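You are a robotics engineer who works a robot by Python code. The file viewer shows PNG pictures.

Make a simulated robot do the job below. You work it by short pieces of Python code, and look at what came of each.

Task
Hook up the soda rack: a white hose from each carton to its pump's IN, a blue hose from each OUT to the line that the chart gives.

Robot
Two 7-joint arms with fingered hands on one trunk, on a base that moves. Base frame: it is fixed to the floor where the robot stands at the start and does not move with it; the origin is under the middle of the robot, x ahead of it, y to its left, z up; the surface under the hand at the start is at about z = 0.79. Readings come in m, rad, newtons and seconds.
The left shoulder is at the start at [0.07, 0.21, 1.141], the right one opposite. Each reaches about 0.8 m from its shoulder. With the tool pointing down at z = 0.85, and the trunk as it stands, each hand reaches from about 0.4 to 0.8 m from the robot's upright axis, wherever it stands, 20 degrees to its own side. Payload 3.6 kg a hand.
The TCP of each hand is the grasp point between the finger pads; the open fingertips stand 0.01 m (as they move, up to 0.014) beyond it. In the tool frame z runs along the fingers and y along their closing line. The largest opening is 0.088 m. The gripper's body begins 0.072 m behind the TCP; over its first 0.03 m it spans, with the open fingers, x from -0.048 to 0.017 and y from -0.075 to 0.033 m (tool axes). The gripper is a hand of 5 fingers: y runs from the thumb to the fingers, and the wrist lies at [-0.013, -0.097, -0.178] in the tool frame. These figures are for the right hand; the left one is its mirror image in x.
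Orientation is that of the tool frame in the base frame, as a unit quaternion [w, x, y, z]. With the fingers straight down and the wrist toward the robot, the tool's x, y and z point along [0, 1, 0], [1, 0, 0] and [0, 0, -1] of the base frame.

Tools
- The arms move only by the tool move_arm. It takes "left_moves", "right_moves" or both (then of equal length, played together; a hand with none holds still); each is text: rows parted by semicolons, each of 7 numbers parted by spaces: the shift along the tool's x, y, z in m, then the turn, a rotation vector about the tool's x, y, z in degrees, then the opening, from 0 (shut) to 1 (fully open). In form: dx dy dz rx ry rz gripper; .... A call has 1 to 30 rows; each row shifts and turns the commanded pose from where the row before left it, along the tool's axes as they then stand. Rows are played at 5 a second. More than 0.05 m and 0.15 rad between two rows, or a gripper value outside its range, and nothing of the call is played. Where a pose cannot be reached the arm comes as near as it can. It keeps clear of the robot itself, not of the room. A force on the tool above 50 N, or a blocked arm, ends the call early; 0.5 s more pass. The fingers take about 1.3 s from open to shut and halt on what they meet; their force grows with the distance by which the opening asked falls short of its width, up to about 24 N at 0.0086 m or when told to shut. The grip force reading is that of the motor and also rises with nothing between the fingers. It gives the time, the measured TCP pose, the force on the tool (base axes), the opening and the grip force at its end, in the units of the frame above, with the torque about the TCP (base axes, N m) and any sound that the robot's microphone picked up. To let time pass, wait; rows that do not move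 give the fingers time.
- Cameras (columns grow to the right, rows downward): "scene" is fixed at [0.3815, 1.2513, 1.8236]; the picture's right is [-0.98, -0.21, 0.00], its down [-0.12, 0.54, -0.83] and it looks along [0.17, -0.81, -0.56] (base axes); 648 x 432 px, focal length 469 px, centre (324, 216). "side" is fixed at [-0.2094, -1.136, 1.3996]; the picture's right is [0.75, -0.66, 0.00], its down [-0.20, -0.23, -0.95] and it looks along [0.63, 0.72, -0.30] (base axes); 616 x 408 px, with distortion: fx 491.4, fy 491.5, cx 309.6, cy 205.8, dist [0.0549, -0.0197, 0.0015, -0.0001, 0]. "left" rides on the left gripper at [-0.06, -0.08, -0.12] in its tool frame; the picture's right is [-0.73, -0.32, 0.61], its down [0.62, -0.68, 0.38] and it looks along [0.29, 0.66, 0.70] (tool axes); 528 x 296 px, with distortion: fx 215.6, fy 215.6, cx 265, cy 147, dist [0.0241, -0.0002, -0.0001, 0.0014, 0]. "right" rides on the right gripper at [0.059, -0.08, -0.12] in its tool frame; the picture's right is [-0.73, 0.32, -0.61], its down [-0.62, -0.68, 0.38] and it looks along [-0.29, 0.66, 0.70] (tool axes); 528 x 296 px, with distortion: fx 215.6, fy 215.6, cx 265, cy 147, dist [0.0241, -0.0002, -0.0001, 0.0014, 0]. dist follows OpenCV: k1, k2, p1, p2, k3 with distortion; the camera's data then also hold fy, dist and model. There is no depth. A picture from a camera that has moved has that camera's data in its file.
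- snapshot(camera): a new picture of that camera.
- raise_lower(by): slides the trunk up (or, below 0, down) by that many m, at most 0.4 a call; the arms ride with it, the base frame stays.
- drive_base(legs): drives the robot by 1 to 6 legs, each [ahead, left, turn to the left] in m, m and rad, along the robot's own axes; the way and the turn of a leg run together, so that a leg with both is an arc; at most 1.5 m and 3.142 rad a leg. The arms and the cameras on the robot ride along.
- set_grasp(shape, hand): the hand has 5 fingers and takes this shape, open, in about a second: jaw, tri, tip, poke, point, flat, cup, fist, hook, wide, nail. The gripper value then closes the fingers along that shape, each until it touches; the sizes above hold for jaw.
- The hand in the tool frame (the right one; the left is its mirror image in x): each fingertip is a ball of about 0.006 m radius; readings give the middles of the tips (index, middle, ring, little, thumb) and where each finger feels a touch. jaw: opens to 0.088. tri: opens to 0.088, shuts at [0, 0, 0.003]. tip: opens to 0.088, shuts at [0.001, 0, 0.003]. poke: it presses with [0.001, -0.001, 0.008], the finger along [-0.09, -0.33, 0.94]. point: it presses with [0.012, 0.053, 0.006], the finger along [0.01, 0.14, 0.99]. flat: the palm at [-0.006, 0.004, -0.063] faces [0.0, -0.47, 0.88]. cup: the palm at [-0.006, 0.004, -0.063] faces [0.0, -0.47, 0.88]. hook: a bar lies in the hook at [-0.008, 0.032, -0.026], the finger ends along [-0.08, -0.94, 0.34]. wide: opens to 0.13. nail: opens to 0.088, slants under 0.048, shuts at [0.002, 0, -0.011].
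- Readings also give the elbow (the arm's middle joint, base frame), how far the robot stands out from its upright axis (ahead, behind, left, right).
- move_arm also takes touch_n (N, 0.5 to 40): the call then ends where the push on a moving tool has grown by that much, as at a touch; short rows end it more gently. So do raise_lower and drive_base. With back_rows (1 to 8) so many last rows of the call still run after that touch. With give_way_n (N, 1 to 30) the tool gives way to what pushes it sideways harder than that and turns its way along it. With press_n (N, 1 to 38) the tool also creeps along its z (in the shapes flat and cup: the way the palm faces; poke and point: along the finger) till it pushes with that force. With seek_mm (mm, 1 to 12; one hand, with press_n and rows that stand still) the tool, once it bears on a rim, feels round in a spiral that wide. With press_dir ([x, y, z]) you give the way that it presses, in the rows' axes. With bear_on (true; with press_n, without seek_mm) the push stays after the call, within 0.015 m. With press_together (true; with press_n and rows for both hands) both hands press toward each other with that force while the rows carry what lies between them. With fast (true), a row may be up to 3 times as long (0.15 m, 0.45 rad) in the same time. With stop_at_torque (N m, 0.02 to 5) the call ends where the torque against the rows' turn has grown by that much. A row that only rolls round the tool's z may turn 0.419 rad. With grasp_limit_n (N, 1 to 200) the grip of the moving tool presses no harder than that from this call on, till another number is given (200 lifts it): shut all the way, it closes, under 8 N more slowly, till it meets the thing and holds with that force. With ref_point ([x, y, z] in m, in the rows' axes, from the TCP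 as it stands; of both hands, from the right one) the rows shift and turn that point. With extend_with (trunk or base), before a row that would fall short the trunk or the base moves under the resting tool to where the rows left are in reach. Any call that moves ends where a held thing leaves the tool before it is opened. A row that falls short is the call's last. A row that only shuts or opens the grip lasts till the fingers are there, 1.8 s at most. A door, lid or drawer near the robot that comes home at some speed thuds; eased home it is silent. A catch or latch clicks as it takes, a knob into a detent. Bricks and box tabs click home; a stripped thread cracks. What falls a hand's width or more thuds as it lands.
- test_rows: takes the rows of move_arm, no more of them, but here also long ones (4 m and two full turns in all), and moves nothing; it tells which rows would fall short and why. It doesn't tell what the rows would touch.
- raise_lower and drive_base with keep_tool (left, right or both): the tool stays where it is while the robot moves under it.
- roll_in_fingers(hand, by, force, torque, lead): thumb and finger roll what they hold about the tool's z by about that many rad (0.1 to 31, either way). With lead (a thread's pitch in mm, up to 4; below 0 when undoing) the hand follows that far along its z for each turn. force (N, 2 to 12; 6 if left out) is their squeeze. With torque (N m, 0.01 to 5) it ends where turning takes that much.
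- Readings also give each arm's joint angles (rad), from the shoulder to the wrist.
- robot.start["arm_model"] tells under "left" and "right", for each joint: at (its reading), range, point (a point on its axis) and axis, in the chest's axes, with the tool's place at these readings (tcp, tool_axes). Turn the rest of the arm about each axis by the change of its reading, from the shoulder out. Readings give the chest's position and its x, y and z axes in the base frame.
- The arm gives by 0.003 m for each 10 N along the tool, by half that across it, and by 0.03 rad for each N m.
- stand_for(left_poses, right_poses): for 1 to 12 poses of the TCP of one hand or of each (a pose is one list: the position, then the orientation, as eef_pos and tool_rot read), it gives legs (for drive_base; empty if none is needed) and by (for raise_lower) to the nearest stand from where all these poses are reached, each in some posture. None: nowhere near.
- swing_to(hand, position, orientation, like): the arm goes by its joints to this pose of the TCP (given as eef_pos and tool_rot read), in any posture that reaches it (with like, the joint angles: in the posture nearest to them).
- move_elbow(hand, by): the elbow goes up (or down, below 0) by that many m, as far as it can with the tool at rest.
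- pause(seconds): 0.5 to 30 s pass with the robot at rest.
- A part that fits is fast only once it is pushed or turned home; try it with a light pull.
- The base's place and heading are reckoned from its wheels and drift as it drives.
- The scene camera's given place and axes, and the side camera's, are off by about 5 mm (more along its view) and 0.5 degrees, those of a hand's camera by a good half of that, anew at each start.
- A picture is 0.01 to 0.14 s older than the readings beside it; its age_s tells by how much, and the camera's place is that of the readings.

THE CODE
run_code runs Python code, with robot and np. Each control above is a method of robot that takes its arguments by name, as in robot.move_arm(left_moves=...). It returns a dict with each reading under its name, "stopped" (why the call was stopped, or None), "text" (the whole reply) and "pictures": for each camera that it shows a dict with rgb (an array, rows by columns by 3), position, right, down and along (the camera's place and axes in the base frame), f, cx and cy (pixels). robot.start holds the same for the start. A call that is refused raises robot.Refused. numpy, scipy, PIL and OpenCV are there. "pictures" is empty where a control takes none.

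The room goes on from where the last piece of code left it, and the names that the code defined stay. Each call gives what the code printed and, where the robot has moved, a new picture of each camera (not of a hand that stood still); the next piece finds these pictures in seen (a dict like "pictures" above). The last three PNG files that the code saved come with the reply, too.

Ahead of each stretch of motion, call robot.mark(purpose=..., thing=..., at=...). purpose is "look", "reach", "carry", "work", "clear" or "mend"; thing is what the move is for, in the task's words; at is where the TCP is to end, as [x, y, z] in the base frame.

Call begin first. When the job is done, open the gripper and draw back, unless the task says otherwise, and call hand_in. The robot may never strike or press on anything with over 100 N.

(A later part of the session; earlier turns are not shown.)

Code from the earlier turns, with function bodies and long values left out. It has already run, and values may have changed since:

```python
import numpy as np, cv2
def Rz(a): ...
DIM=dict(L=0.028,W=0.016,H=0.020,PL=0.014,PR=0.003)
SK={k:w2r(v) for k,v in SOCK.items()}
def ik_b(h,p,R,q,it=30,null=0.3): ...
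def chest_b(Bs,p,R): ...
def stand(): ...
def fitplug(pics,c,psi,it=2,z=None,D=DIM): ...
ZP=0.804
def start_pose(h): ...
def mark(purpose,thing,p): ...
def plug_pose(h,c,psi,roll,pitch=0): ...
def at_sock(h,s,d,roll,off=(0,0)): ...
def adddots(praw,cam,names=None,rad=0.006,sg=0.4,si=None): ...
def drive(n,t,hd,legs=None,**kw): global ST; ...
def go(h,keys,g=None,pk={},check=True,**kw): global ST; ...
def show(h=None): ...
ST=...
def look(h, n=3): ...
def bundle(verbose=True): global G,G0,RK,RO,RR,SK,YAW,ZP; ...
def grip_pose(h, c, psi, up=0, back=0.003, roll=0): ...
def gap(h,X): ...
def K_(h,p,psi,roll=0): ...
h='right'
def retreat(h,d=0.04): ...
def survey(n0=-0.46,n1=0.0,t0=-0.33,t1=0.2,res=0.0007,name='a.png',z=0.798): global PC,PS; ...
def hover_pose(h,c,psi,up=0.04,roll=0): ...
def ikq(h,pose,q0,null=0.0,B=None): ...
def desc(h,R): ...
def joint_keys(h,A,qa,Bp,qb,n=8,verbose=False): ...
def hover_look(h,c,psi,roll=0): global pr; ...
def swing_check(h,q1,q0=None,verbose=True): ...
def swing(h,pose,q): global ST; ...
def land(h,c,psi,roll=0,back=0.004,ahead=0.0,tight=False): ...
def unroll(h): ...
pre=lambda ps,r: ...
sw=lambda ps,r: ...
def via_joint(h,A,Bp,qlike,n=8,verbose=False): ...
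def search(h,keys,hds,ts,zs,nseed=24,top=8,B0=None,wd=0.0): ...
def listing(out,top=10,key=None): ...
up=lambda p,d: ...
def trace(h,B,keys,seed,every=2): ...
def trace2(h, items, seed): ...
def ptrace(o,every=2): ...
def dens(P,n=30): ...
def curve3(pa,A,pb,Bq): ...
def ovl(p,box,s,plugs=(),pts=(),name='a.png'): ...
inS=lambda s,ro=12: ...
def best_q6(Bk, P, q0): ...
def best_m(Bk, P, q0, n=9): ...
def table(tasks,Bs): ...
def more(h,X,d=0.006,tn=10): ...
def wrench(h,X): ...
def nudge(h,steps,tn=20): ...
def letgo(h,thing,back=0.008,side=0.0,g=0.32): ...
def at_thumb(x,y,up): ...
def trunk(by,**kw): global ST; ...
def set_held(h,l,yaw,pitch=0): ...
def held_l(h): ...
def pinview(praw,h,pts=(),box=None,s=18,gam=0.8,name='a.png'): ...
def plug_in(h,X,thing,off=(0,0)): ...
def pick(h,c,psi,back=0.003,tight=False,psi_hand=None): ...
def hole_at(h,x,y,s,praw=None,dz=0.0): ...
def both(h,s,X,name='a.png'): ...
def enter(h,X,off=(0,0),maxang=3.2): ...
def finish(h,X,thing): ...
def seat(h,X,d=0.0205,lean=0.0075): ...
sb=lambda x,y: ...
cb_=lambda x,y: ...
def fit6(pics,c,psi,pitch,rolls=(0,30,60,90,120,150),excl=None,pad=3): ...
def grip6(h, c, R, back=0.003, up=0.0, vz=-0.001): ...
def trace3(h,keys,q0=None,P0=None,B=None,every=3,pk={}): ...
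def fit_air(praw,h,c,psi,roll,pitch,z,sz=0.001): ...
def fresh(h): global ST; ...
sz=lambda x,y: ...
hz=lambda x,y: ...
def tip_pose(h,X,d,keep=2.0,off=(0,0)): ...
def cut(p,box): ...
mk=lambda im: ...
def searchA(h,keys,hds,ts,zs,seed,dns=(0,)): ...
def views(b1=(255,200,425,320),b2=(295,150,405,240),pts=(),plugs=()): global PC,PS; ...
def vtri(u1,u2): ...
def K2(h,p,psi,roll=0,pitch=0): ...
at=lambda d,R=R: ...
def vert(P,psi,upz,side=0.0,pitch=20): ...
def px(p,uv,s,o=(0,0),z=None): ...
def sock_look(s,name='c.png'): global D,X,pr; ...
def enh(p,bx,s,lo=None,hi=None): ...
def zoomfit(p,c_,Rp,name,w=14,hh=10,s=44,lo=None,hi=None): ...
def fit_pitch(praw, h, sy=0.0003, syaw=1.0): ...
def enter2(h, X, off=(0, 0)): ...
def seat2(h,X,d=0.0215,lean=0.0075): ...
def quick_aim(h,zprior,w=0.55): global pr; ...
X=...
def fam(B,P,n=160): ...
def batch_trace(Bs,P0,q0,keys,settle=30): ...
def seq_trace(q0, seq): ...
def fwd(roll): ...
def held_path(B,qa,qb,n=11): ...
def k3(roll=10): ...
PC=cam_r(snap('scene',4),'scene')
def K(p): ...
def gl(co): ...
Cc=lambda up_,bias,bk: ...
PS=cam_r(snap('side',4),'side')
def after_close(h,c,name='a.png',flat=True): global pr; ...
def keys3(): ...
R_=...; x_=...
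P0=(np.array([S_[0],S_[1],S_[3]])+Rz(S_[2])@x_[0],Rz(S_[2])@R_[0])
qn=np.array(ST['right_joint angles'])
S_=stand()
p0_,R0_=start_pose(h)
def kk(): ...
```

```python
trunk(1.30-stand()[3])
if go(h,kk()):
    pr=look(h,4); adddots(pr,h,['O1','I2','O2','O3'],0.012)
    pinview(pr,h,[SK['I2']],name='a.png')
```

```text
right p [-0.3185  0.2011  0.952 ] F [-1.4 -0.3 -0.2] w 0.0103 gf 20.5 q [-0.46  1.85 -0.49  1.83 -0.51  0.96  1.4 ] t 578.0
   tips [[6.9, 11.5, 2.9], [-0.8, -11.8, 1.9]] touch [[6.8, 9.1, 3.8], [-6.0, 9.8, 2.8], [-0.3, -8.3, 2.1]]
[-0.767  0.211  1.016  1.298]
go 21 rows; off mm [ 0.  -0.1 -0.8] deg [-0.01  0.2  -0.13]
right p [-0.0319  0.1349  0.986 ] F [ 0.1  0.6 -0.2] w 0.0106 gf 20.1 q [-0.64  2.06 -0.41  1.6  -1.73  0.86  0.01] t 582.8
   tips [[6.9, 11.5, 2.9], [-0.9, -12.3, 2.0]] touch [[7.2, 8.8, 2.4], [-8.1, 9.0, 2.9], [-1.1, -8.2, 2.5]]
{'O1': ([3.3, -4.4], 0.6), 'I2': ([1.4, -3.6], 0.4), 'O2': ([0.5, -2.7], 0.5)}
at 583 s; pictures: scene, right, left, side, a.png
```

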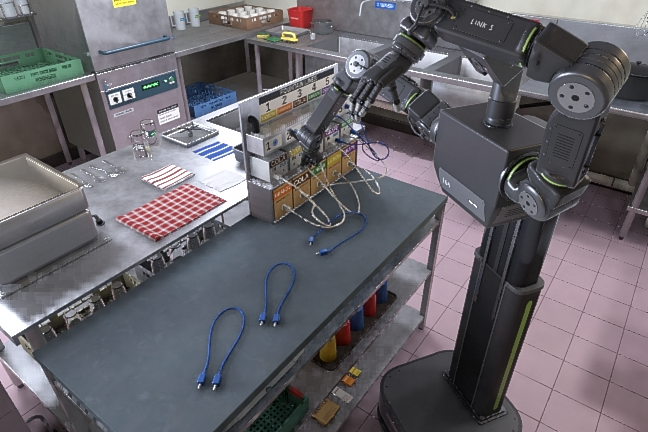

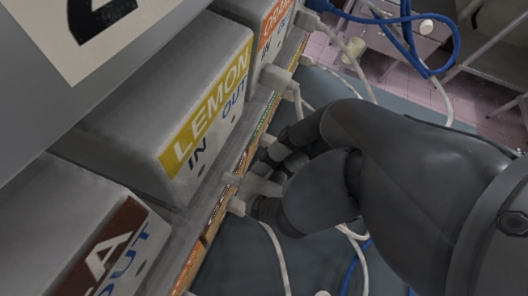

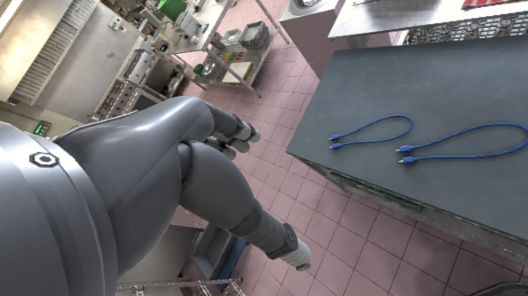

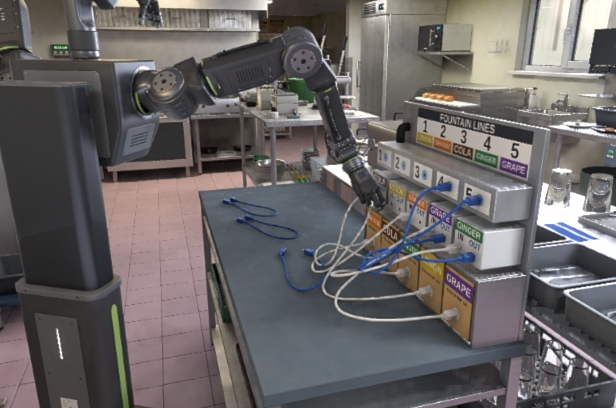

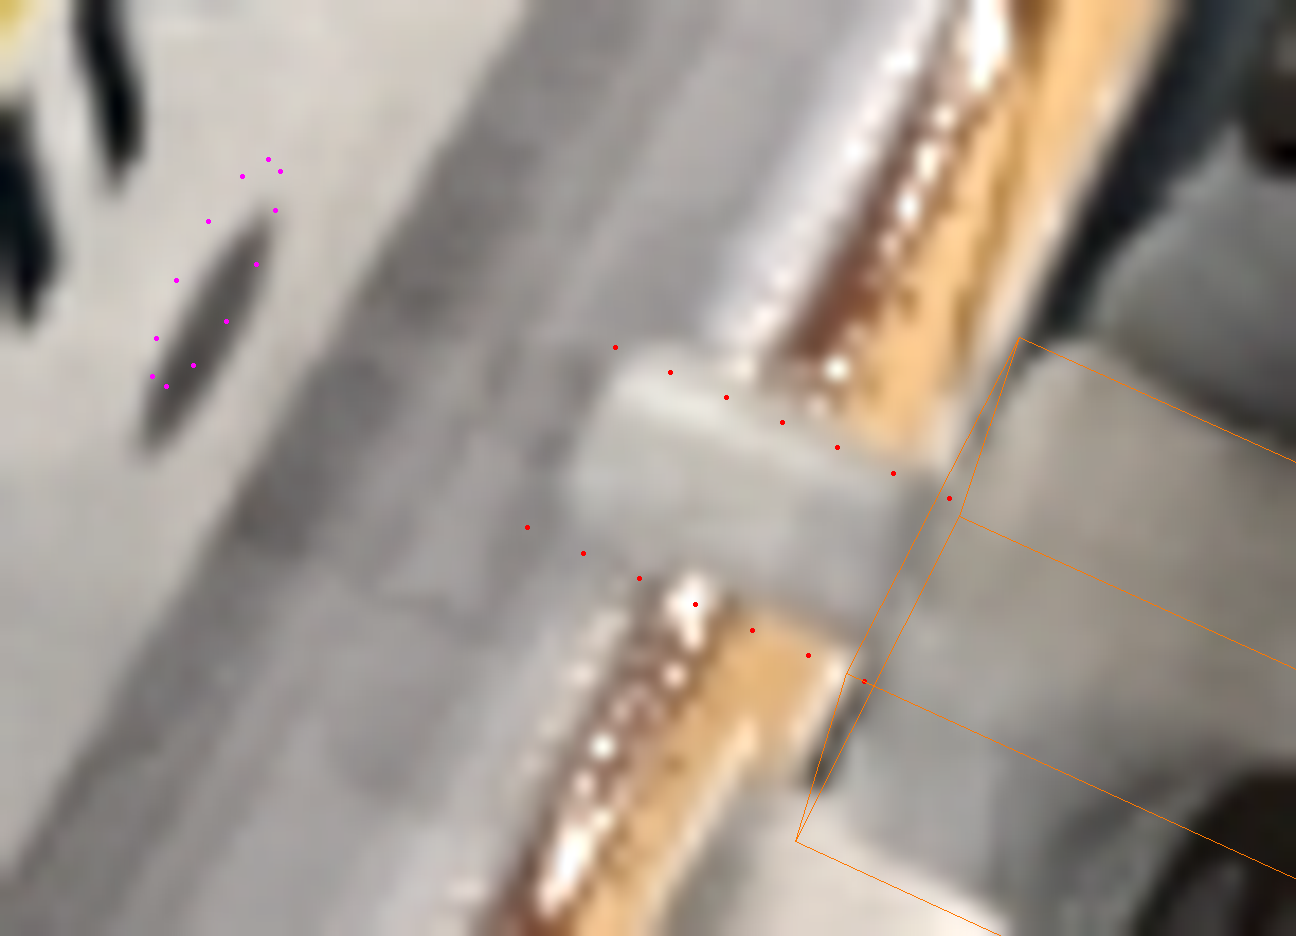

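```python
bundle()
set_held(h,[-0.3,0.7,-1.0],-0.5,0)
sock_look('I2')
```

```text
rack [ 0.1121  0.8375  0.9834  1.0993  0.0129  0.0279  0.0251 -0.0002 -0.0052] ZP 0.7982 G [ 0.7624 -0.4229 -0.4438] [0.0013 0.0012 0.0043]
left [ 0.0019  0.0015 -0.0033  0.0027 -0.0079 -0.001 ] [0.0022 0.0024 0.0022 0.0032 0.0031 0.0025]
right [-0.0009 -0.0007  0.0057  0.0038  0.0004 -0.0053] [0.0005 0.0006 0.0009 0.0015 0.0017 0.0018]
rms [0.2, 0.2, 0.2, 0.0, 0.4, 0.5, 0.6, 0.3]
{'O1': ([0.0, 0.5], 0.6), 'I2': ([-0.1, 0.5], 0.4), 'O2': ([0.1, 0.7], 0.5)}
socket - model mm [-0.  -0.1  0.6] res [ 0.1 -0.2 -0.2  0.2  0.2 -0.1]
body front - socket mm [-28.9  -3.   -1.2] axis [ 1.    -0.006 -0.002]
at 583 s; pictures: c.png
```

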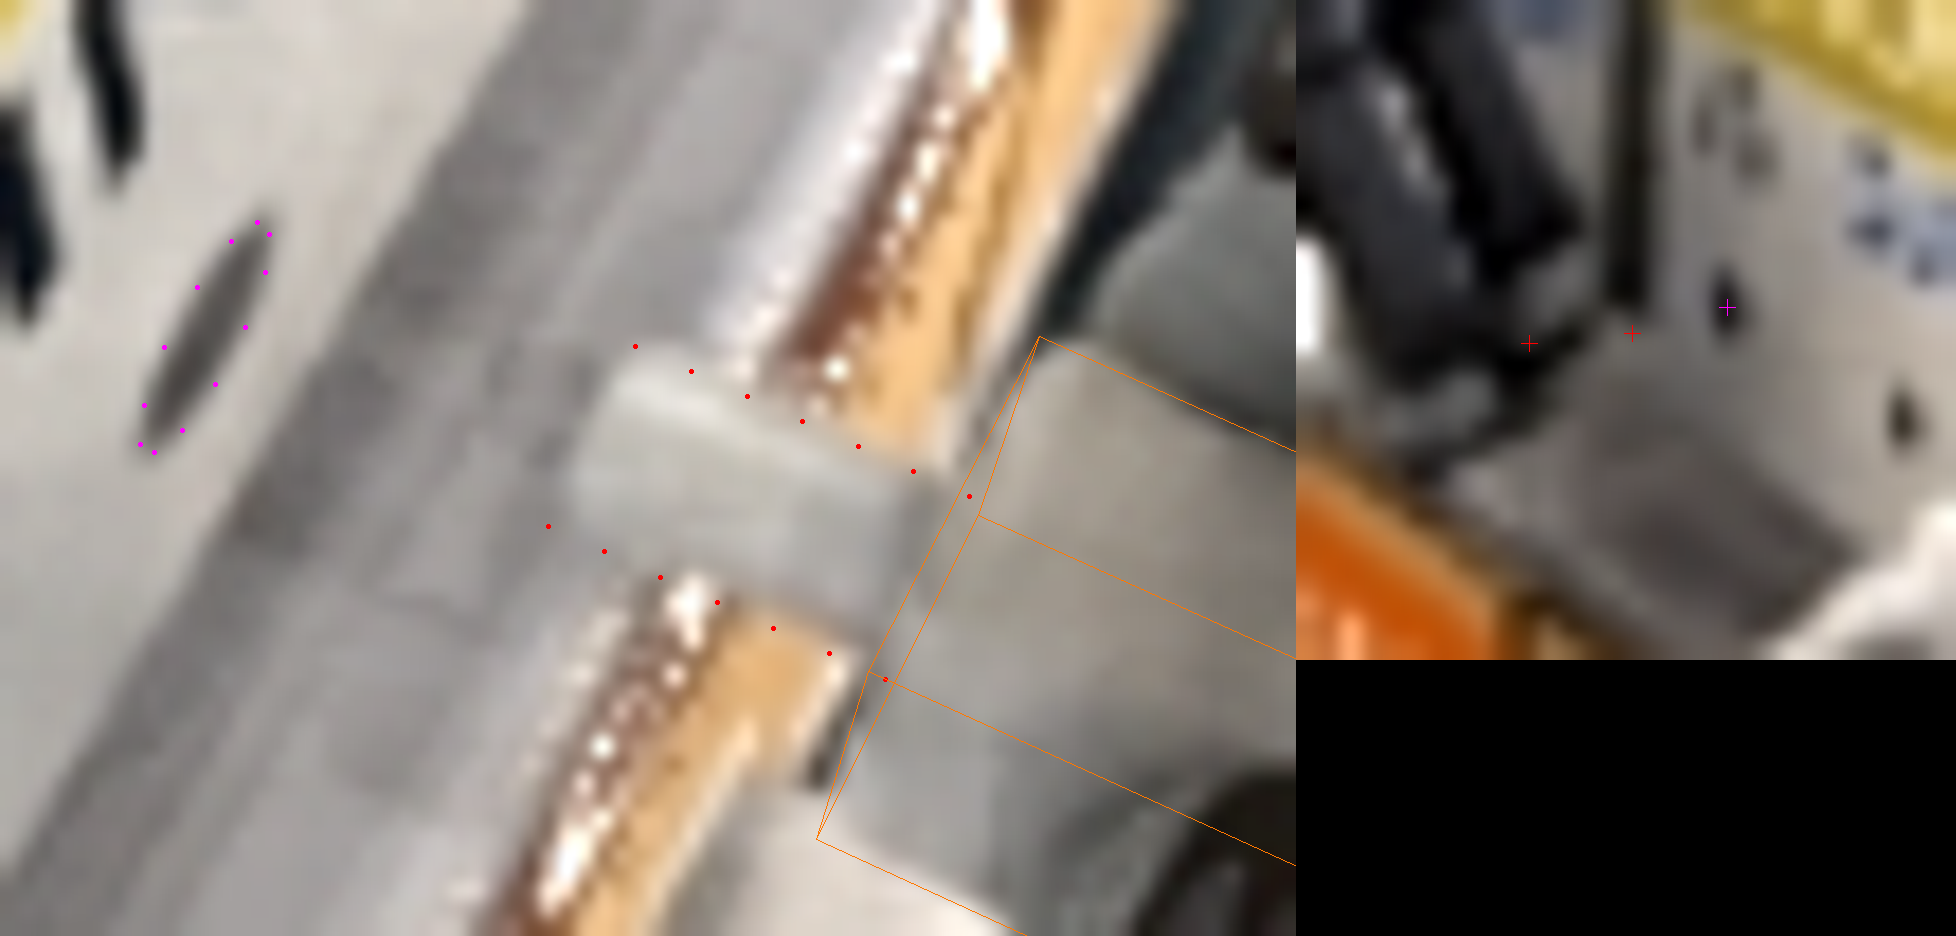

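```python
r=plug_in(h,X,'white hose into the IN of the LEMON pump'); print(r)
```

```text
right p [-0.0118  0.1351  0.989 ] F [-1.8  0.1 -1.8] w 0.0106 gf 19.6 q [-0.69  2.04 -0.34  1.51 -1.69  0.87 -0.08] t 584.9
   tips [[6.9, 11.5, 2.9], [-2.8, -11.8, 1.7]] touch [[7.7, 9.2, 2.4], [-8.7, 8.3, 3.0], [-1.7, -7.7, 2.3]]
body front - socket mm [-10.4  -0.6   1.4] axis [ 1.    -0.007  0.   ]
   F [-1.8  0.1 -1.8] M about pin [ 0.012 -0.057  0.033] False
right p [-0.      0.1374  0.9887] F [-21.6  -6.8  -2.4] w 0.0106 gf 24.3 q [-0.78  2.02 -0.23  1.41 -1.64  0.9  -0.16] t 586.9
   tips [[7.7, 12.1, 3.1], [-2.8, -11.8, 1.7]] touch [[8.7, 9.2, 5.0], [-8.2, 7.9, 3.3], [-2.5, -8.0, 2.3]]
  EXTRA: ['heard: snap']
body front - socket mm [1.3 1.5 1. ] axis [ 1.    -0.018 -0.008]
   F [-21.6  -6.8  -2.4] M about pin [ 0.03   0.023 -0.072] True
right p [-0.0004  0.1373  0.9886] F [-0.4  0.2 -0.2] w 0.029 gf 0.1 q [-0.73  2.02 -0.29  1.46 -1.67  0.88 -0.12] t 588.8
True
at 589 s; pictures: scene, right, side
```

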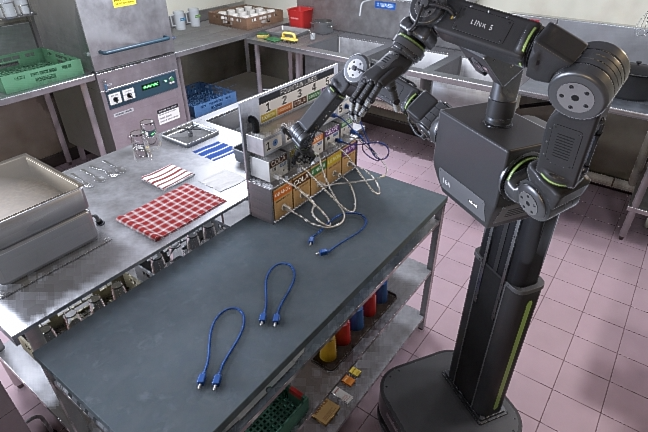

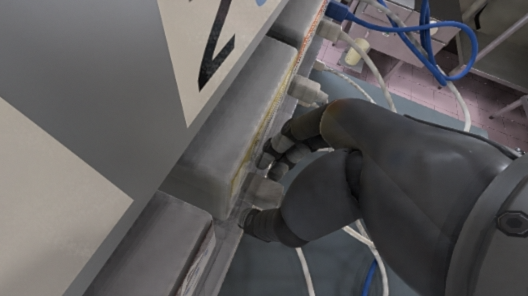

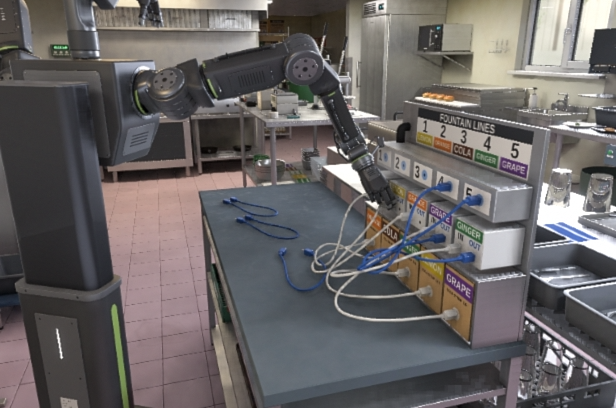

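```python
DIM['PR']=0.003
views((262,205,402,310),(285,175,395,265))
survey(-0.40,0.0,0.0,0.45,0.0005,'c.png')
```

```text
scales (262, 205) 10 (285, 175) 12
at 589 s; pictures: a.png, b.png, c.png
```

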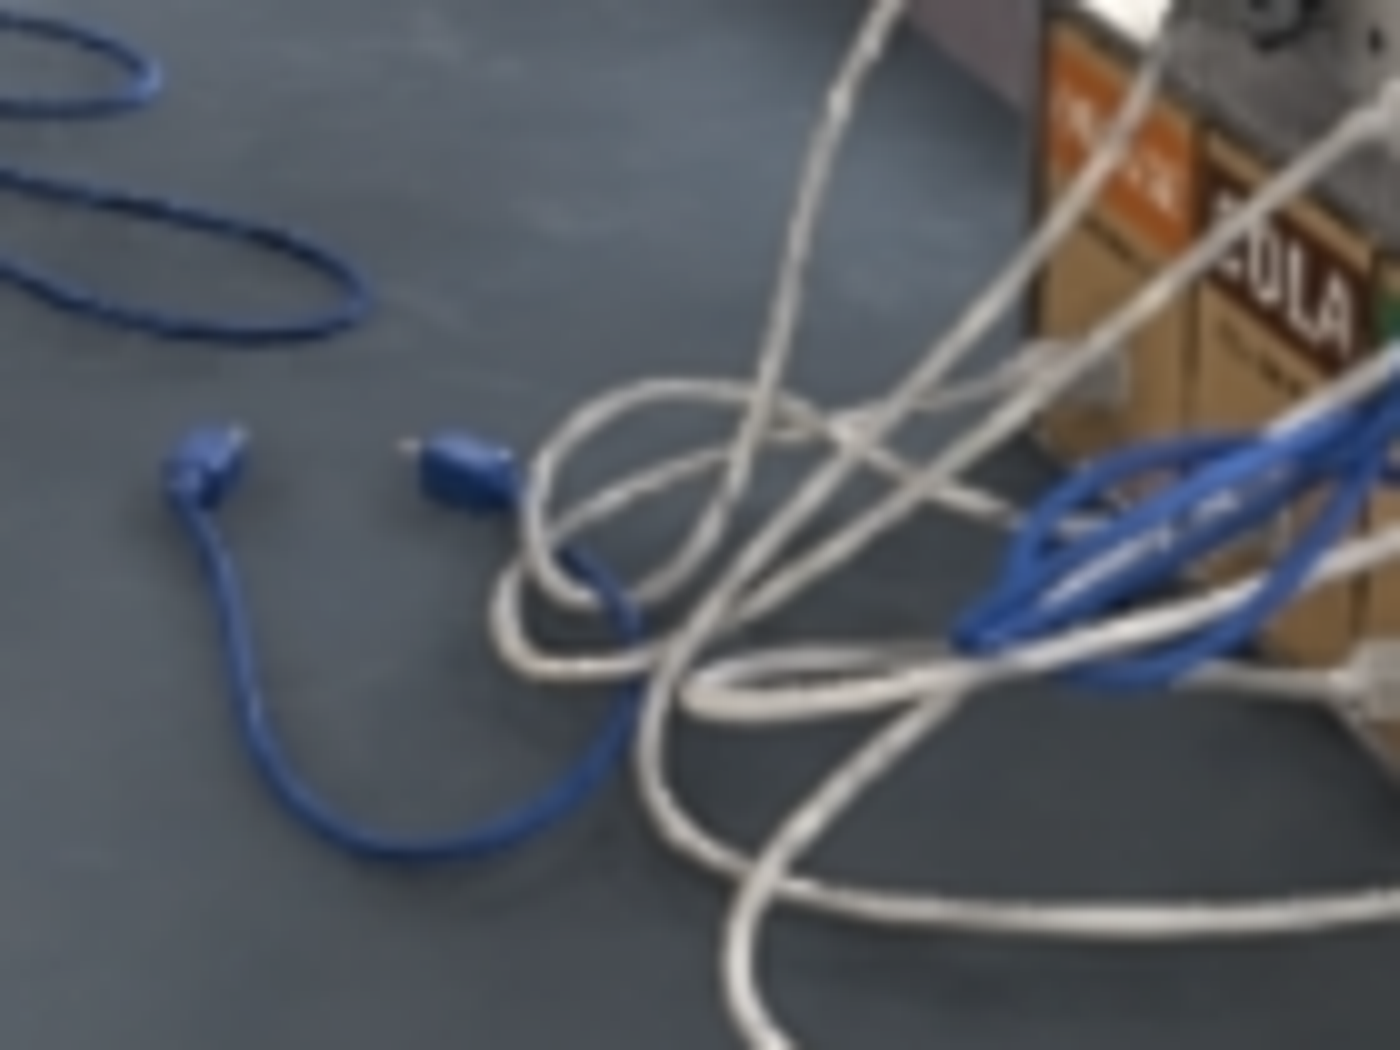

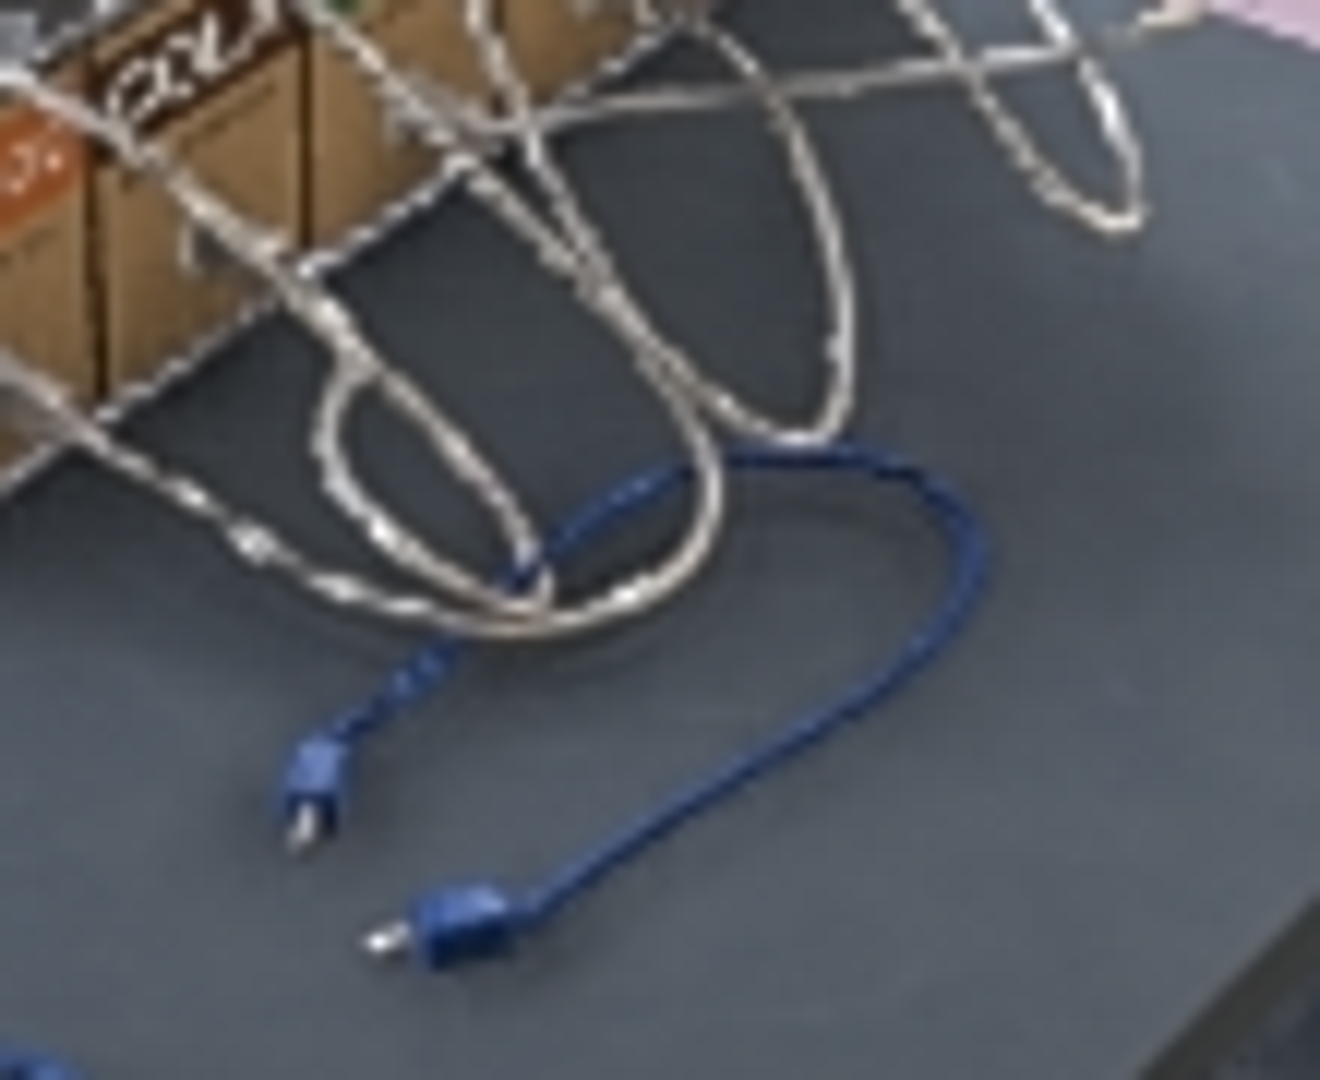

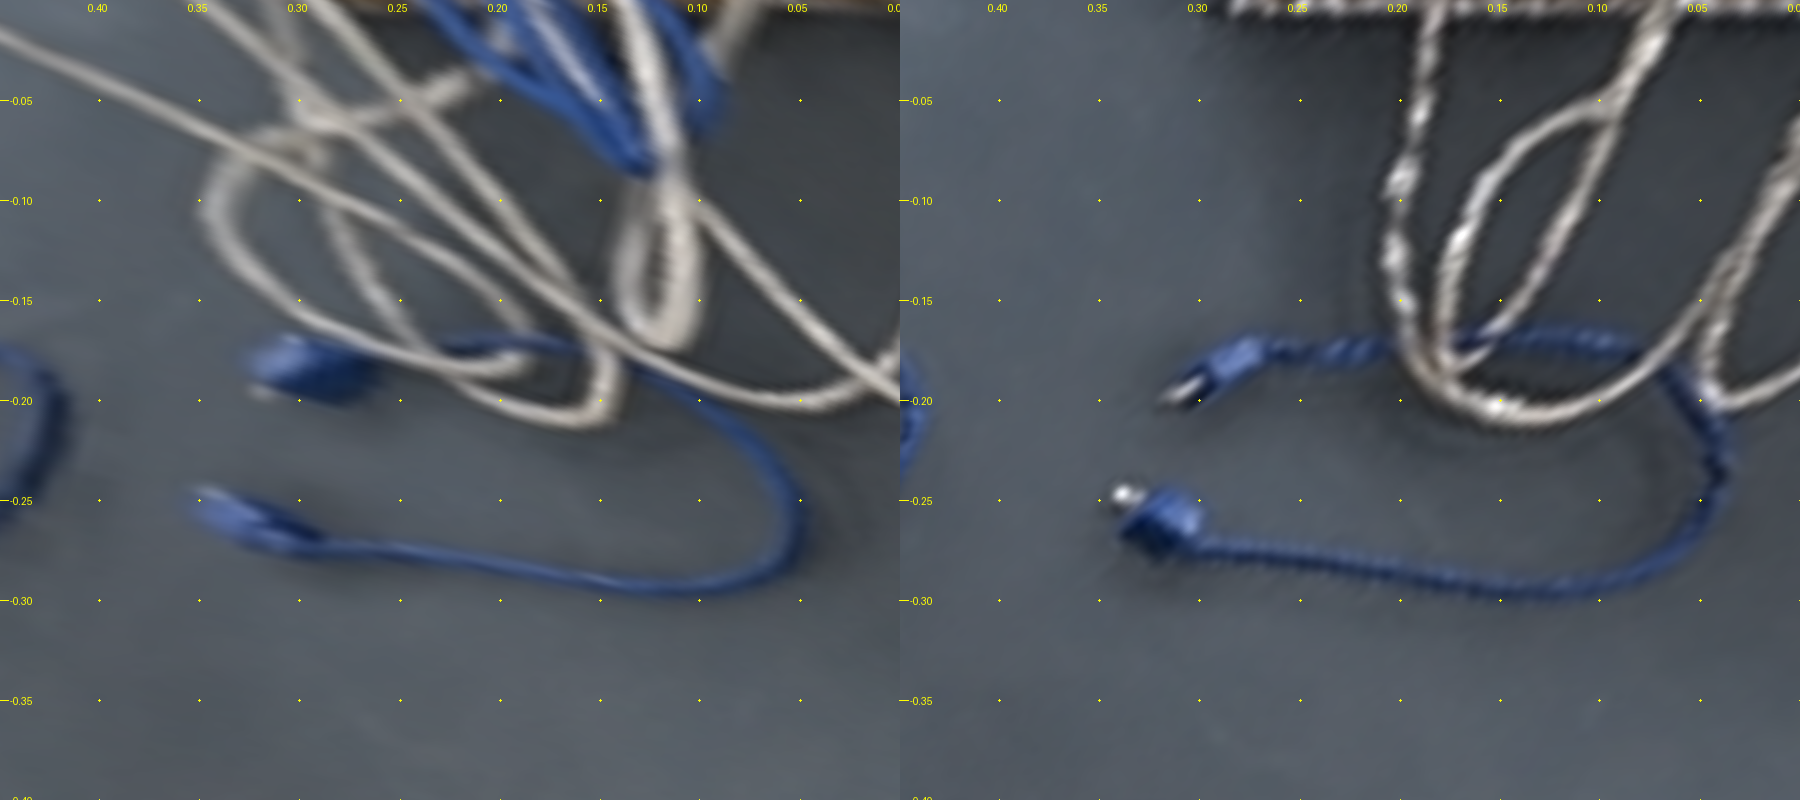

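```python
cA,pA,e=fitplug([PS,PC],np.array([-0.258,0.32,ZP]),58); print(cA,pA,e)
cB,pB,e=fitplug([PS,PC],np.array([-0.186,0.293,ZP]),122); print(cB,pB,e)
def cw_margin(Bs,P_):
    best=np.full(len(Bs),-1.0); qb=np.zeros((len(Bs),7))
    for sd_ in [[0.1,1.75,-2.0,1.6,1.6,1.0,0.9],[0.1,1.9,-1.5,1.6,0.6,0.9,1.0],[0.4,1.7,-1.8,1.4,2.0,0.5,0.3]]:
        pc,Rc_=chest_b(Bs,*P_); q,m,_=ik_b(h,pc,Rc_,np.tile(sd_,(len(Bs),1)),it=35,null=0.15); m=np.where((q[:,5]>0.25)&(q[:,4]>-0.8)&(q[:,2]<0),m,-1)
        k=m>best; best[k]=m[k]; qb[k]=q[k]
    return best,qb
dts=np.arange(-0.3,0.61,0.1)
print('dt     ',dts.round(1))
for ps_,n_ in [(58,-0.26),(100,-0.25),(120,-0.25),(120,-0.34),(150,-0.3)]:
    for hd in [0.5,0.8,1.05]:
        Bs=np.array([[-0.78,dt,hd,1.25] for dt in dts]); m,qb=cw_margin(Bs,grip_pose(h,[n_,0,ZP],ps_)); print(ps_,n_,hd,np.maximum(m,0).round(2))
```

```text
[-0.261   0.3192  0.7982] 52.24867588679736 10.648322279188676
[-0.1841  0.2899  0.7982] 120.41470617067574 15.372693068036368
dt      [-0.3 -0.2 -0.1  0.   0.1  0.2  0.3  0.4  0.5  0.6]
58 -0.26 0.5 [0.12 0.18 0.19 0.04 0.   0.   0.18 0.63 0.84 0.  ]
58 -0.26 0.8 [0.14 0.15 0.12 0.   0.   0.15 0.45 0.47 0.4  0.  ]
58 -0.26 1.05 [0.   0.   0.   0.   0.02 0.26 0.24 0.21 0.28 0.  ]
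100 -0.25 0.5 [0.   0.   0.   0.   0.19 0.   1.02 0.7  0.   0.  ]
100 -0.25 0.8 [0.   0.   0.   0.13 0.65 0.75 0.51 0.23 0.   0.  ]
100 -0.25 1.05 [0.   0.   0.07 0.46 0.53 0.32 0.11 0.03 0.   0.  ]
120 -0.25 0.5 [0.   0.   0.1  0.   0.   1.01 0.79 0.38 0.   0.  ]
120 -0.25 0.8 [0.   0.   0.1  0.54 0.8  0.75 0.41 0.03 0.   0.  ]
120 -0.25 1.05 [0.   0.01 0.4  0.69 0.61 0.3  0.05 0.   0.   0.  ]
120 -0.34 0.5 [0.   0.   0.   0.13 0.   0.72 0.81 0.47 0.   0.  ]
120 -0.34 0.8 [0.   0.   0.06 0.46 0.55 0.62 0.32 0.04 0.   0.  ]
120 -0.34 1.05 [0.   0.   0.35 0.45 0.42 0.16 0.   0.   0.   0.  ]
150 -0.3 0.5 [0.   0.   0.   0.   0.86 0.73 0.47 0.03 0.   0.  ]
150 -0.3 0.8 [0.   0.   0.   0.   0.87 0.63 0.27 0.   0.   0.  ]
150 -0.3 1.05 [0.   0.   0.   0.75 0.61 0.26 0.   0.   0.   0.  ]
at 589 s; pictures: none, as the robot has not moved
```

```python
PA=grip_pose(h,cA,pA)
B=stand(); print(B)
for dt_,hd,cz in [(0,B[2],1.3),(0,B[2],1.2),(0,B[2],1.12),(-0.1,B[2],1.2),(-0.1,0.8,1.2),(-0.2,0.8,1.15)]:
    B_=[B[0],B[1]+dt_,hd,cz]; print(np.round(B_,2))
    for r_ in fam(B_,PA,200)[:5]: print('    ',r_)
```

```text
[-0.7657  0.2109  1.0128  1.301 ]
[-0.77  0.21  1.01  1.3 ]
     (0.32, [-0.32, -0.07, 0.24, 1.85, 2.49, 1.09, -1.39], [-0.0, -0.19, -0.3])
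     (0.03, [1.21, 0.83, -2.47, 1.85, -2.72, 1.38, 0.44], [0.27, -0.42, -0.1])
[-0.77  0.21  1.01  1.2 ]
     (0.15, [-0.26, -0.25, 0.36, 2.19, 2.51, 1.26, -1.76], [0.02, -0.14, -0.3])
[-0.77  0.21  1.01  1.12]
     (0.09, [-1.05, 2.43, 0.09, 2.4, -2.44, 1.32, 0.54], [0.29, -0.41, 0.09])
[-0.77  0.11  1.01  1.2 ]
     (0.09, [-0.03, -0.28, 0.22, 1.95, 2.3, 1.33, -1.65], [0.09, -0.13, -0.3])
[-0.77  0.11  0.8   1.2 ]
     (0.08, [0.05, -0.29, -0.0, 1.79, 2.26, 1.33, -1.6], [0.11, -0.12, -0.29])
     (0.04, [1.58, 0.41, -2.45, 1.79, -2.29, 1.37, 0.21], [0.36, -0.31, -0.02])
[-0.77  0.01  0.8   1.15]
     (0.09, [1.67, 0.19, -2.4, 1.53, -2.01, 1.32, 0.02], [0.37, -0.25, 0.01])
at 589 s; pictures: none, as the robot has not moved
```

```python
set_held(h,[3,0.5,-1],0,0)
Bs=np.array([[nb,tb,hd,cz] for nb in [-0.77,-0.82,-0.88,-0.95] for tb in np.arange(0.0,0.61,0.1) for hd in [0.4,0.6,0.8,1.0,1.2] for cz in [1.1,1.15,1.2,1.3]])
M0=plug_pose(h,[-0.24,0.28,0.9],-20,0)
for sd_ in [[-0.4,2.1,-0.4,1.9,-1.8,1.0,0.3],[-0.9,2.3,0.1,2.0,-1.6,1.1,0.2]]:
    mm,s6,jump,qs,qe=batch_trace(Bs,M0,sd_,[plug_pose(h,up(cA,0.04),pA,0),PA])
    for i in np.argsort(-np.minimum(mm,s6*1.5))[:8]: print('  ',np.round(Bs[i],2),mm[i].round(2),s6[i].round(2),jump[i].round(2),qs[i].round(2),qe[i].round(2))
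```

```text
[-0.95  0.6   0.6   1.1 ] 0.24 0.44 0.12 [-0.68  2.28 -0.2   1.43 -1.5   1.15 -0.3 ] [ 0.01  1.83 -0.8   1.7  -2.63  0.46 -0.7 ]
   [-0.95  0.3   1.2   1.1 ] 0.17 0.75 0.16 [-0.45  2.32 -0.65  1.62 -1.19  1.18 -0.02] [ 0.04  2.04 -1.12  2.02 -2.69  0.79  0.01]
   [-0.95  0.3   1.    1.15] 0.17 0.88 0.14 [-0.86  2.35 -0.15  1.48 -1.24  1.24  0.06] [-0.72  1.89 -0.23  1.88 -2.65  0.92 -0.11]
   [-0.88  0.6   0.4   1.1 ] 0.17 0.65 0.12 [-0.74  2.4   0.03  1.66 -1.58  1.23 -0.13] [-0.34  1.76 -0.31  1.91 -2.67  0.67 -0.79]
   [-0.88  0.2   1.2   1.15] 0.17 1.04 0.15 [-0.72  2.36 -0.26  1.72 -1.16  1.25  0.29] [-0.77  2.01 -0.29  2.09 -2.59  1.09  0.23]
   [-0.82  0.2   1.2   1.15] 0.17 1.16 0.15 [-0.65  2.38 -0.23  1.94 -1.2   1.25  0.49] [-0.92  2.13 -0.19  2.26 -2.6   1.22  0.46]
   [-0.95  0.2   1.2   1.15] 0.15 0.89 0.15 [-0.87  2.33 -0.24  1.39 -1.09  1.26  0.05] [-0.71  1.93 -0.3   1.85 -2.53  0.93  0.  ]
   [-0.95  0.5   0.6   1.1 ] 0.15 0.7 0.12 [-0.83  2.42  0.01  1.45 -1.41  1.26 -0.18] [-0.57  1.84 -0.13  1.82 -2.6   0.72 -0.62]
   [-0.95  0.6   0.6   1.1 ] 0.24 0.44 0.12 [-0.68  2.27 -0.2   1.43 -1.5   1.15 -0.3 ] [ 0.01  1.83 -0.8   1.7  -2.63  0.46 -0.7 ]
   [-0.95  0.3   1.2   1.1 ] 0.17 0.75 0.16 [-0.45  2.32 -0.64  1.62 -1.19  1.18 -0.02] [ 0.04  2.04 -1.12  2.02 -2.69  0.79  0.01]
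   [-0.95  0.3   1.    1.15] 0.17 0.88 0.14 [-0.86  2.36 -0.15  1.48 -1.23  1.24  0.06] [-0.72  1.89 -0.23  1.88 -2.65  0.92 -0.11]
   [-0.88  0.6   0.4   1.1 ] 0.17 0.65 0.12 [-0.74  2.4   0.03  1.66 -1.58  1.23 -0.13] [-0.34  1.76 -0.31  1.91 -2.67  0.67 -0.79]
   [-0.88  0.2   1.2   1.15] 0.17 1.04 0.15 [-0.72  2.36 -0.26  1.72 -1.16  1.25  0.29] [-0.77  2.01 -0.29  2.09 -2.59  1.09  0.23]
   [-0.82  0.2   1.2   1.15] 0.17 1.16 0.15 [-0.65  2.38 -0.23  1.94 -1.2   1.25  0.49] [-0.92  2.13 -0.19  2.26 -2.6   1.22  0.46]
   [-0.95  0.2   1.2   1.15] 0.15 0.89 0.15 [-0.87  2.33 -0.24  1.39 -1.09  1.26  0.05] [-0.71  1.93 -0.3   1.85 -2.53  0.93  0.  ]
   [-0.95  0.5   0.6   1.1 ] 0.15 0.7 0.12 [-0.83  2.42  0.01  1.45 -1.41  1.26 -0.18] [-0.57  1.84 -0.13  1.82 -2.6   0.72 -0.62]
at 589 s; pictures: none, as the robot has not moved
```

```python
c4a,p4a,e=fitplug([PS,PC],np.array([-0.304,0.678,ZP]),119); print(c4a,p4a,e)
c4b,p4b,e=fitplug([PS,PC],np.array([-0.339,0.658,ZP]),121); print(c4b,p4b,e)
c5a,p5a,e=fitplug([PS,PC],np.array([-0.324,0.931,ZP]),124); print(c5a,p5a,e)
c5b,p5b,e=fitplug([PS,PC],np.array([-0.358,0.909,ZP]),122); print(c5b,p5b,e)
def k4(): return [plug_pose(h,up(c4b,0.04),p4b+4,0),plug_pose(h,[-0.34,0.62,0.90],170,0),plug_pose(h,[-0.31,0.53,0.97],230,5),plug_pose(h,[-0.24,0.40,1.03],290,10),plug_pose(h,[-0.13,0.25,1.03],345,10),at_sock(h,'O1',0.024,10),at_sock(h,'O1',0.0,10)]
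Bs=np.array([[nb,tb,hd,cz] for nb in [-0.76,-0.79] for tb in np.arange(0.5,0.76,0.04) for hd in [0.8,0.9,1.0,1.1,1.2] for cz in [1.2,1.25,1.3]])
mm,s6,jump,qs,qe=batch_trace(Bs,grip_pose(h,c4b,p4b),[0.1,1.9,-1.5,1.6,0.6,0.9,1.0],k4())
mB,_=cw_margin(Bs,grip_pose(h,cB,pB))
for i in np.argsort(-np.minimum(mm,s6))[:12]: print('  ',np.round(Bs[i],2),mm[i].round(2),s6[i].round(2),jump[i].round(2),qs[i].round(2),qe[i].round(2),mB[i].round(2))
```

```text
[-0.3044  0.6782  0.7982] 122.07777344838703 13.24607726087711
[-0.3389  0.658   0.7982] 121.74186189806062 12.864726144282459
[-0.3237  0.9303  0.7982] 122.30015561810401 14.935160552613462
[-0.3578  0.9091  0.7982] 121.56316102018097 15.240385448552276
   [-0.79  0.58  1.1   1.3 ] 0.32 0.3 0.41 [ 0.31  1.39 -1.68  1.89  2.26  0.75 -0.12] [ 0.63  1.73 -2.11  0.78 -0.78  0.44 -1.34] -0.24
   [-0.76  0.66  0.9   1.3 ] 0.29 0.3 0.46 [ 0.31  1.38 -1.69  1.92  2.13  0.68 -0.19] [ 0.36  1.67 -1.64  0.74 -0.97  0.48 -1.38] -0.4
   [-0.79  0.62  1.    1.3 ] 0.25 0.32 0.43 [ 0.31  1.4  -1.67  1.87  2.18  0.68 -0.13] [ 0.49  1.62 -1.91  0.61 -0.71  0.51 -1.48] -0.41
   [-0.79  0.5   1.2   1.3 ] 0.3 0.25 0.53 [ 0.37  1.35 -1.64  1.89  2.47  0.77 -0.23] [ 0.36  1.83 -1.88  1.05 -1.04  0.38 -0.95] 0.17
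   [-0.76  0.62  1.    1.3 ] 0.29 0.24 0.44 [ 0.31  1.37 -1.71  1.94  2.22  0.77 -0.19] [ 0.43  1.76 -1.84  0.9  -0.96  0.39 -1.24] -0.22
   [-0.79  0.54  1.2   1.3 ] 0.3 0.24 0.4 [ 0.31  1.39 -1.69  1.9   2.33  0.81 -0.1 ] [ 0.72  1.81 -2.24  0.89 -0.85  0.4  -1.21] -0.12
   [-0.79  0.54  1.1   1.3 ] 0.25 0.23 0.63 [ 0.37  1.34 -1.64  1.89  2.41  0.72 -0.27] [ 0.29  1.78 -1.72  0.97 -1.07  0.43 -1.02] 0.03
   [-0.79  0.66  0.9   1.25] 0.21 0.25 0.56 [ 0.42  1.55 -1.7   2.03  2.18  0.57 -0.21] [ 0.5   1.63 -1.54  0.51 -1.05  0.7  -1.53] -0.26
   [-0.76  0.7   0.8   1.25] 0.21 0.24 0.57 [ 0.41  1.54 -1.73  2.06  2.11  0.57 -0.25] [ 0.43  1.66 -1.35  0.63 -1.22  0.68 -1.49] -0.25
   [-0.76  0.54  1.1   1.3 ] 0.28 0.21 0.62 [ 0.36  1.31 -1.67  1.95  2.43  0.81 -0.31] [ 0.13  1.87 -1.67  1.17 -1.17  0.31 -0.83] 0.17
   [-0.79  0.62  1.    1.25] 0.2 0.27 0.48 [ 0.41  1.55 -1.72  2.06  2.26  0.66 -0.21] [ 0.6   1.78 -1.78  0.75 -1.03  0.6  -1.37] -0.12
   [-0.76  0.66  0.9   1.25] 0.19 0.26 0.5 [ 0.41  1.53 -1.75  2.1   2.2   0.67 -0.27] [ 0.51  1.81 -1.62  0.85 -1.16  0.57 -1.32] -0.1
at 589 s; pictures: none, as the robot has not moved
```

```python
k1=[retreat(h,0.035),K_(h,[-0.12,0.16,1.05],330,5)]
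trace3(h,k1,every=0)
Hv=hover_pose(h,c4b,p4b,0.045)
mark('clear','white hose of the LEMON carton',k1[-1][0])
if go(h,k1,g=0.3):
    mark('reach','blue hose for the COLA pump',grip_pose(h,c4b,p4b)[0])
    drive(-0.765,0.55,1.1); show(h)
    q1=np.array(ST['right_joint angles']); B=stand()
    for sd_ in [[0.35,1.33,-1.66,1.93,2.38,0.8,-0.27],[0.1,1.6,-1.5,2.1,1.8,0.7,0.3]]:
        qh,m=ikq(h,Hv,sd_,null=0.15); print(qh.round(2),m)
    cs,yw,pt_,rl=held_path(B,q1,qh,13); print('n',cs[:,0].round(2),'\nt',cs[:,1].round(2),'\nz',cs[:,2].round(2),'\nyaw',yw.round(0),'pitch',pt_.round(0))
```

```text
min margin 0.2 min |q6| 0.92 6 rows
go 6 rows; off mm [-0.4 -0.9 -1.4] deg [-0.04  0.16  0.13]
right p [-0.1216  0.1595  1.0513] F [-0.8 -0.2  0.7] w 0.0269 gf 0.1 q [-0.57  2.28 -0.35  1.8  -1.28  1.19  0.34] t 590.7
drove [[0.296, 0.166, 0.087]] stand [-0.775  0.548  1.101  1.3  ] None
right p [-0.1256  0.5543  1.0532] F [0.2 1.1 0.5] w 0.0269 gf 0.2 q [-0.57  2.28 -0.35  1.8  -1.28  1.19  0.34] t 593.5
[ 0.31  1.46 -1.62  2.12  2.43  0.83 -0.34] 0.3923077233743495
[ 0.13  1.46 -1.44  2.12  2.44  0.81 -0.36] 0.39231791484191714
n [-0.13 -0.2  -0.26 -0.31 -0.34 -0.35 -0.34 -0.33 -0.31 -0.3  -0.3  -0.32 -0.36] 
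t [0.55 0.53 0.54 0.57 0.61 0.64 0.68 0.7  0.7  0.7  0.69 0.67 0.65] 
z [1.05 1.02 1.   1.   1.   1.01 1.01 1.01 0.99 0.96 0.92 0.88 0.84] 
yaw [ -25.  -41.  -60.  -81. -107. -135. -159. -178.  167.  154.  142.  131.  122.] pitch [  0. -14. -27. -38. -44. -43. -38. -29. -20. -12.  -5.  -1.   0.]
at 593 s; pictures: scene, right, left, side
```

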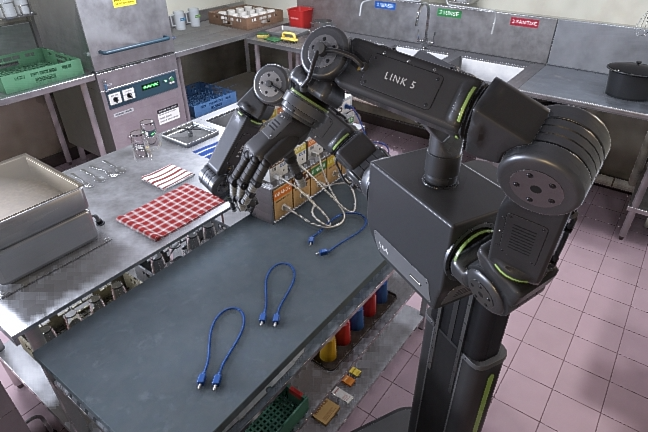

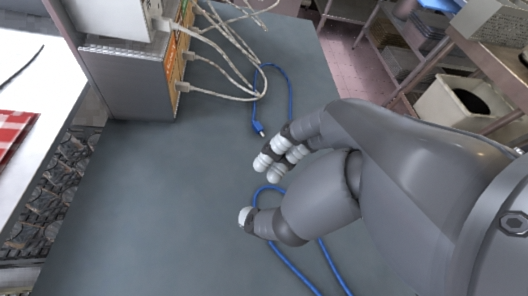

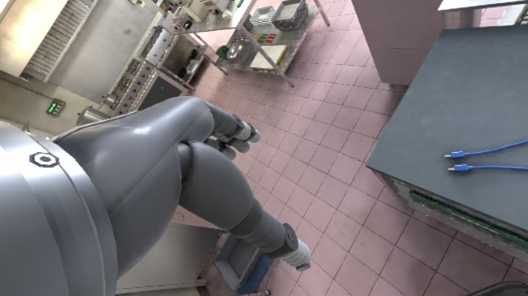

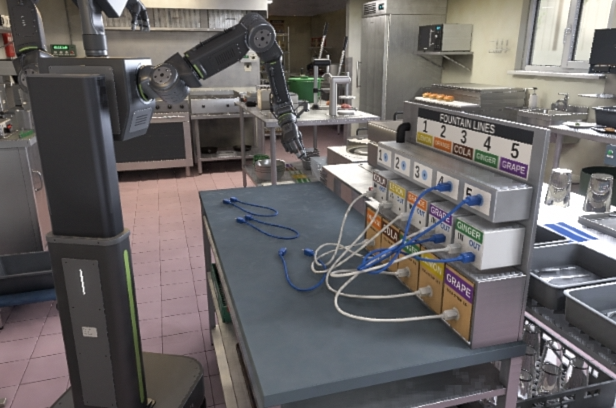

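```python
swing(h,Hv,qh)
c,psi=hover_look(h,c4b,p4b)
c,psi=hover_look(h,c,psi)
```

```text
swing off mm [-0.1 -0.3 -0.3] [ 0.1 -0.  -0.2]
right p [-0.3529  0.644   0.8456] F [-0.3 -0.   0.1] w 0.0269 gf 0.0 q [ 0.02  1.46 -1.34  2.14  2.42  0.83 -0.37] t 597.5
table fit shift mm [ 1.4  0.9 -0.2] psi 120.2 e 20.6
[-0.3376  0.6589  0.798 ] 120.2 [ 18.8  20.5 -19.3]
table fit shift mm [0. 0. 0.] psi 120.2 e 21.0
[-0.3376  0.6589  0.798 ] 120.2 [ 18.8  20.5 -19.3]
at 597 s; pictures: scene, right, side, a.png
```

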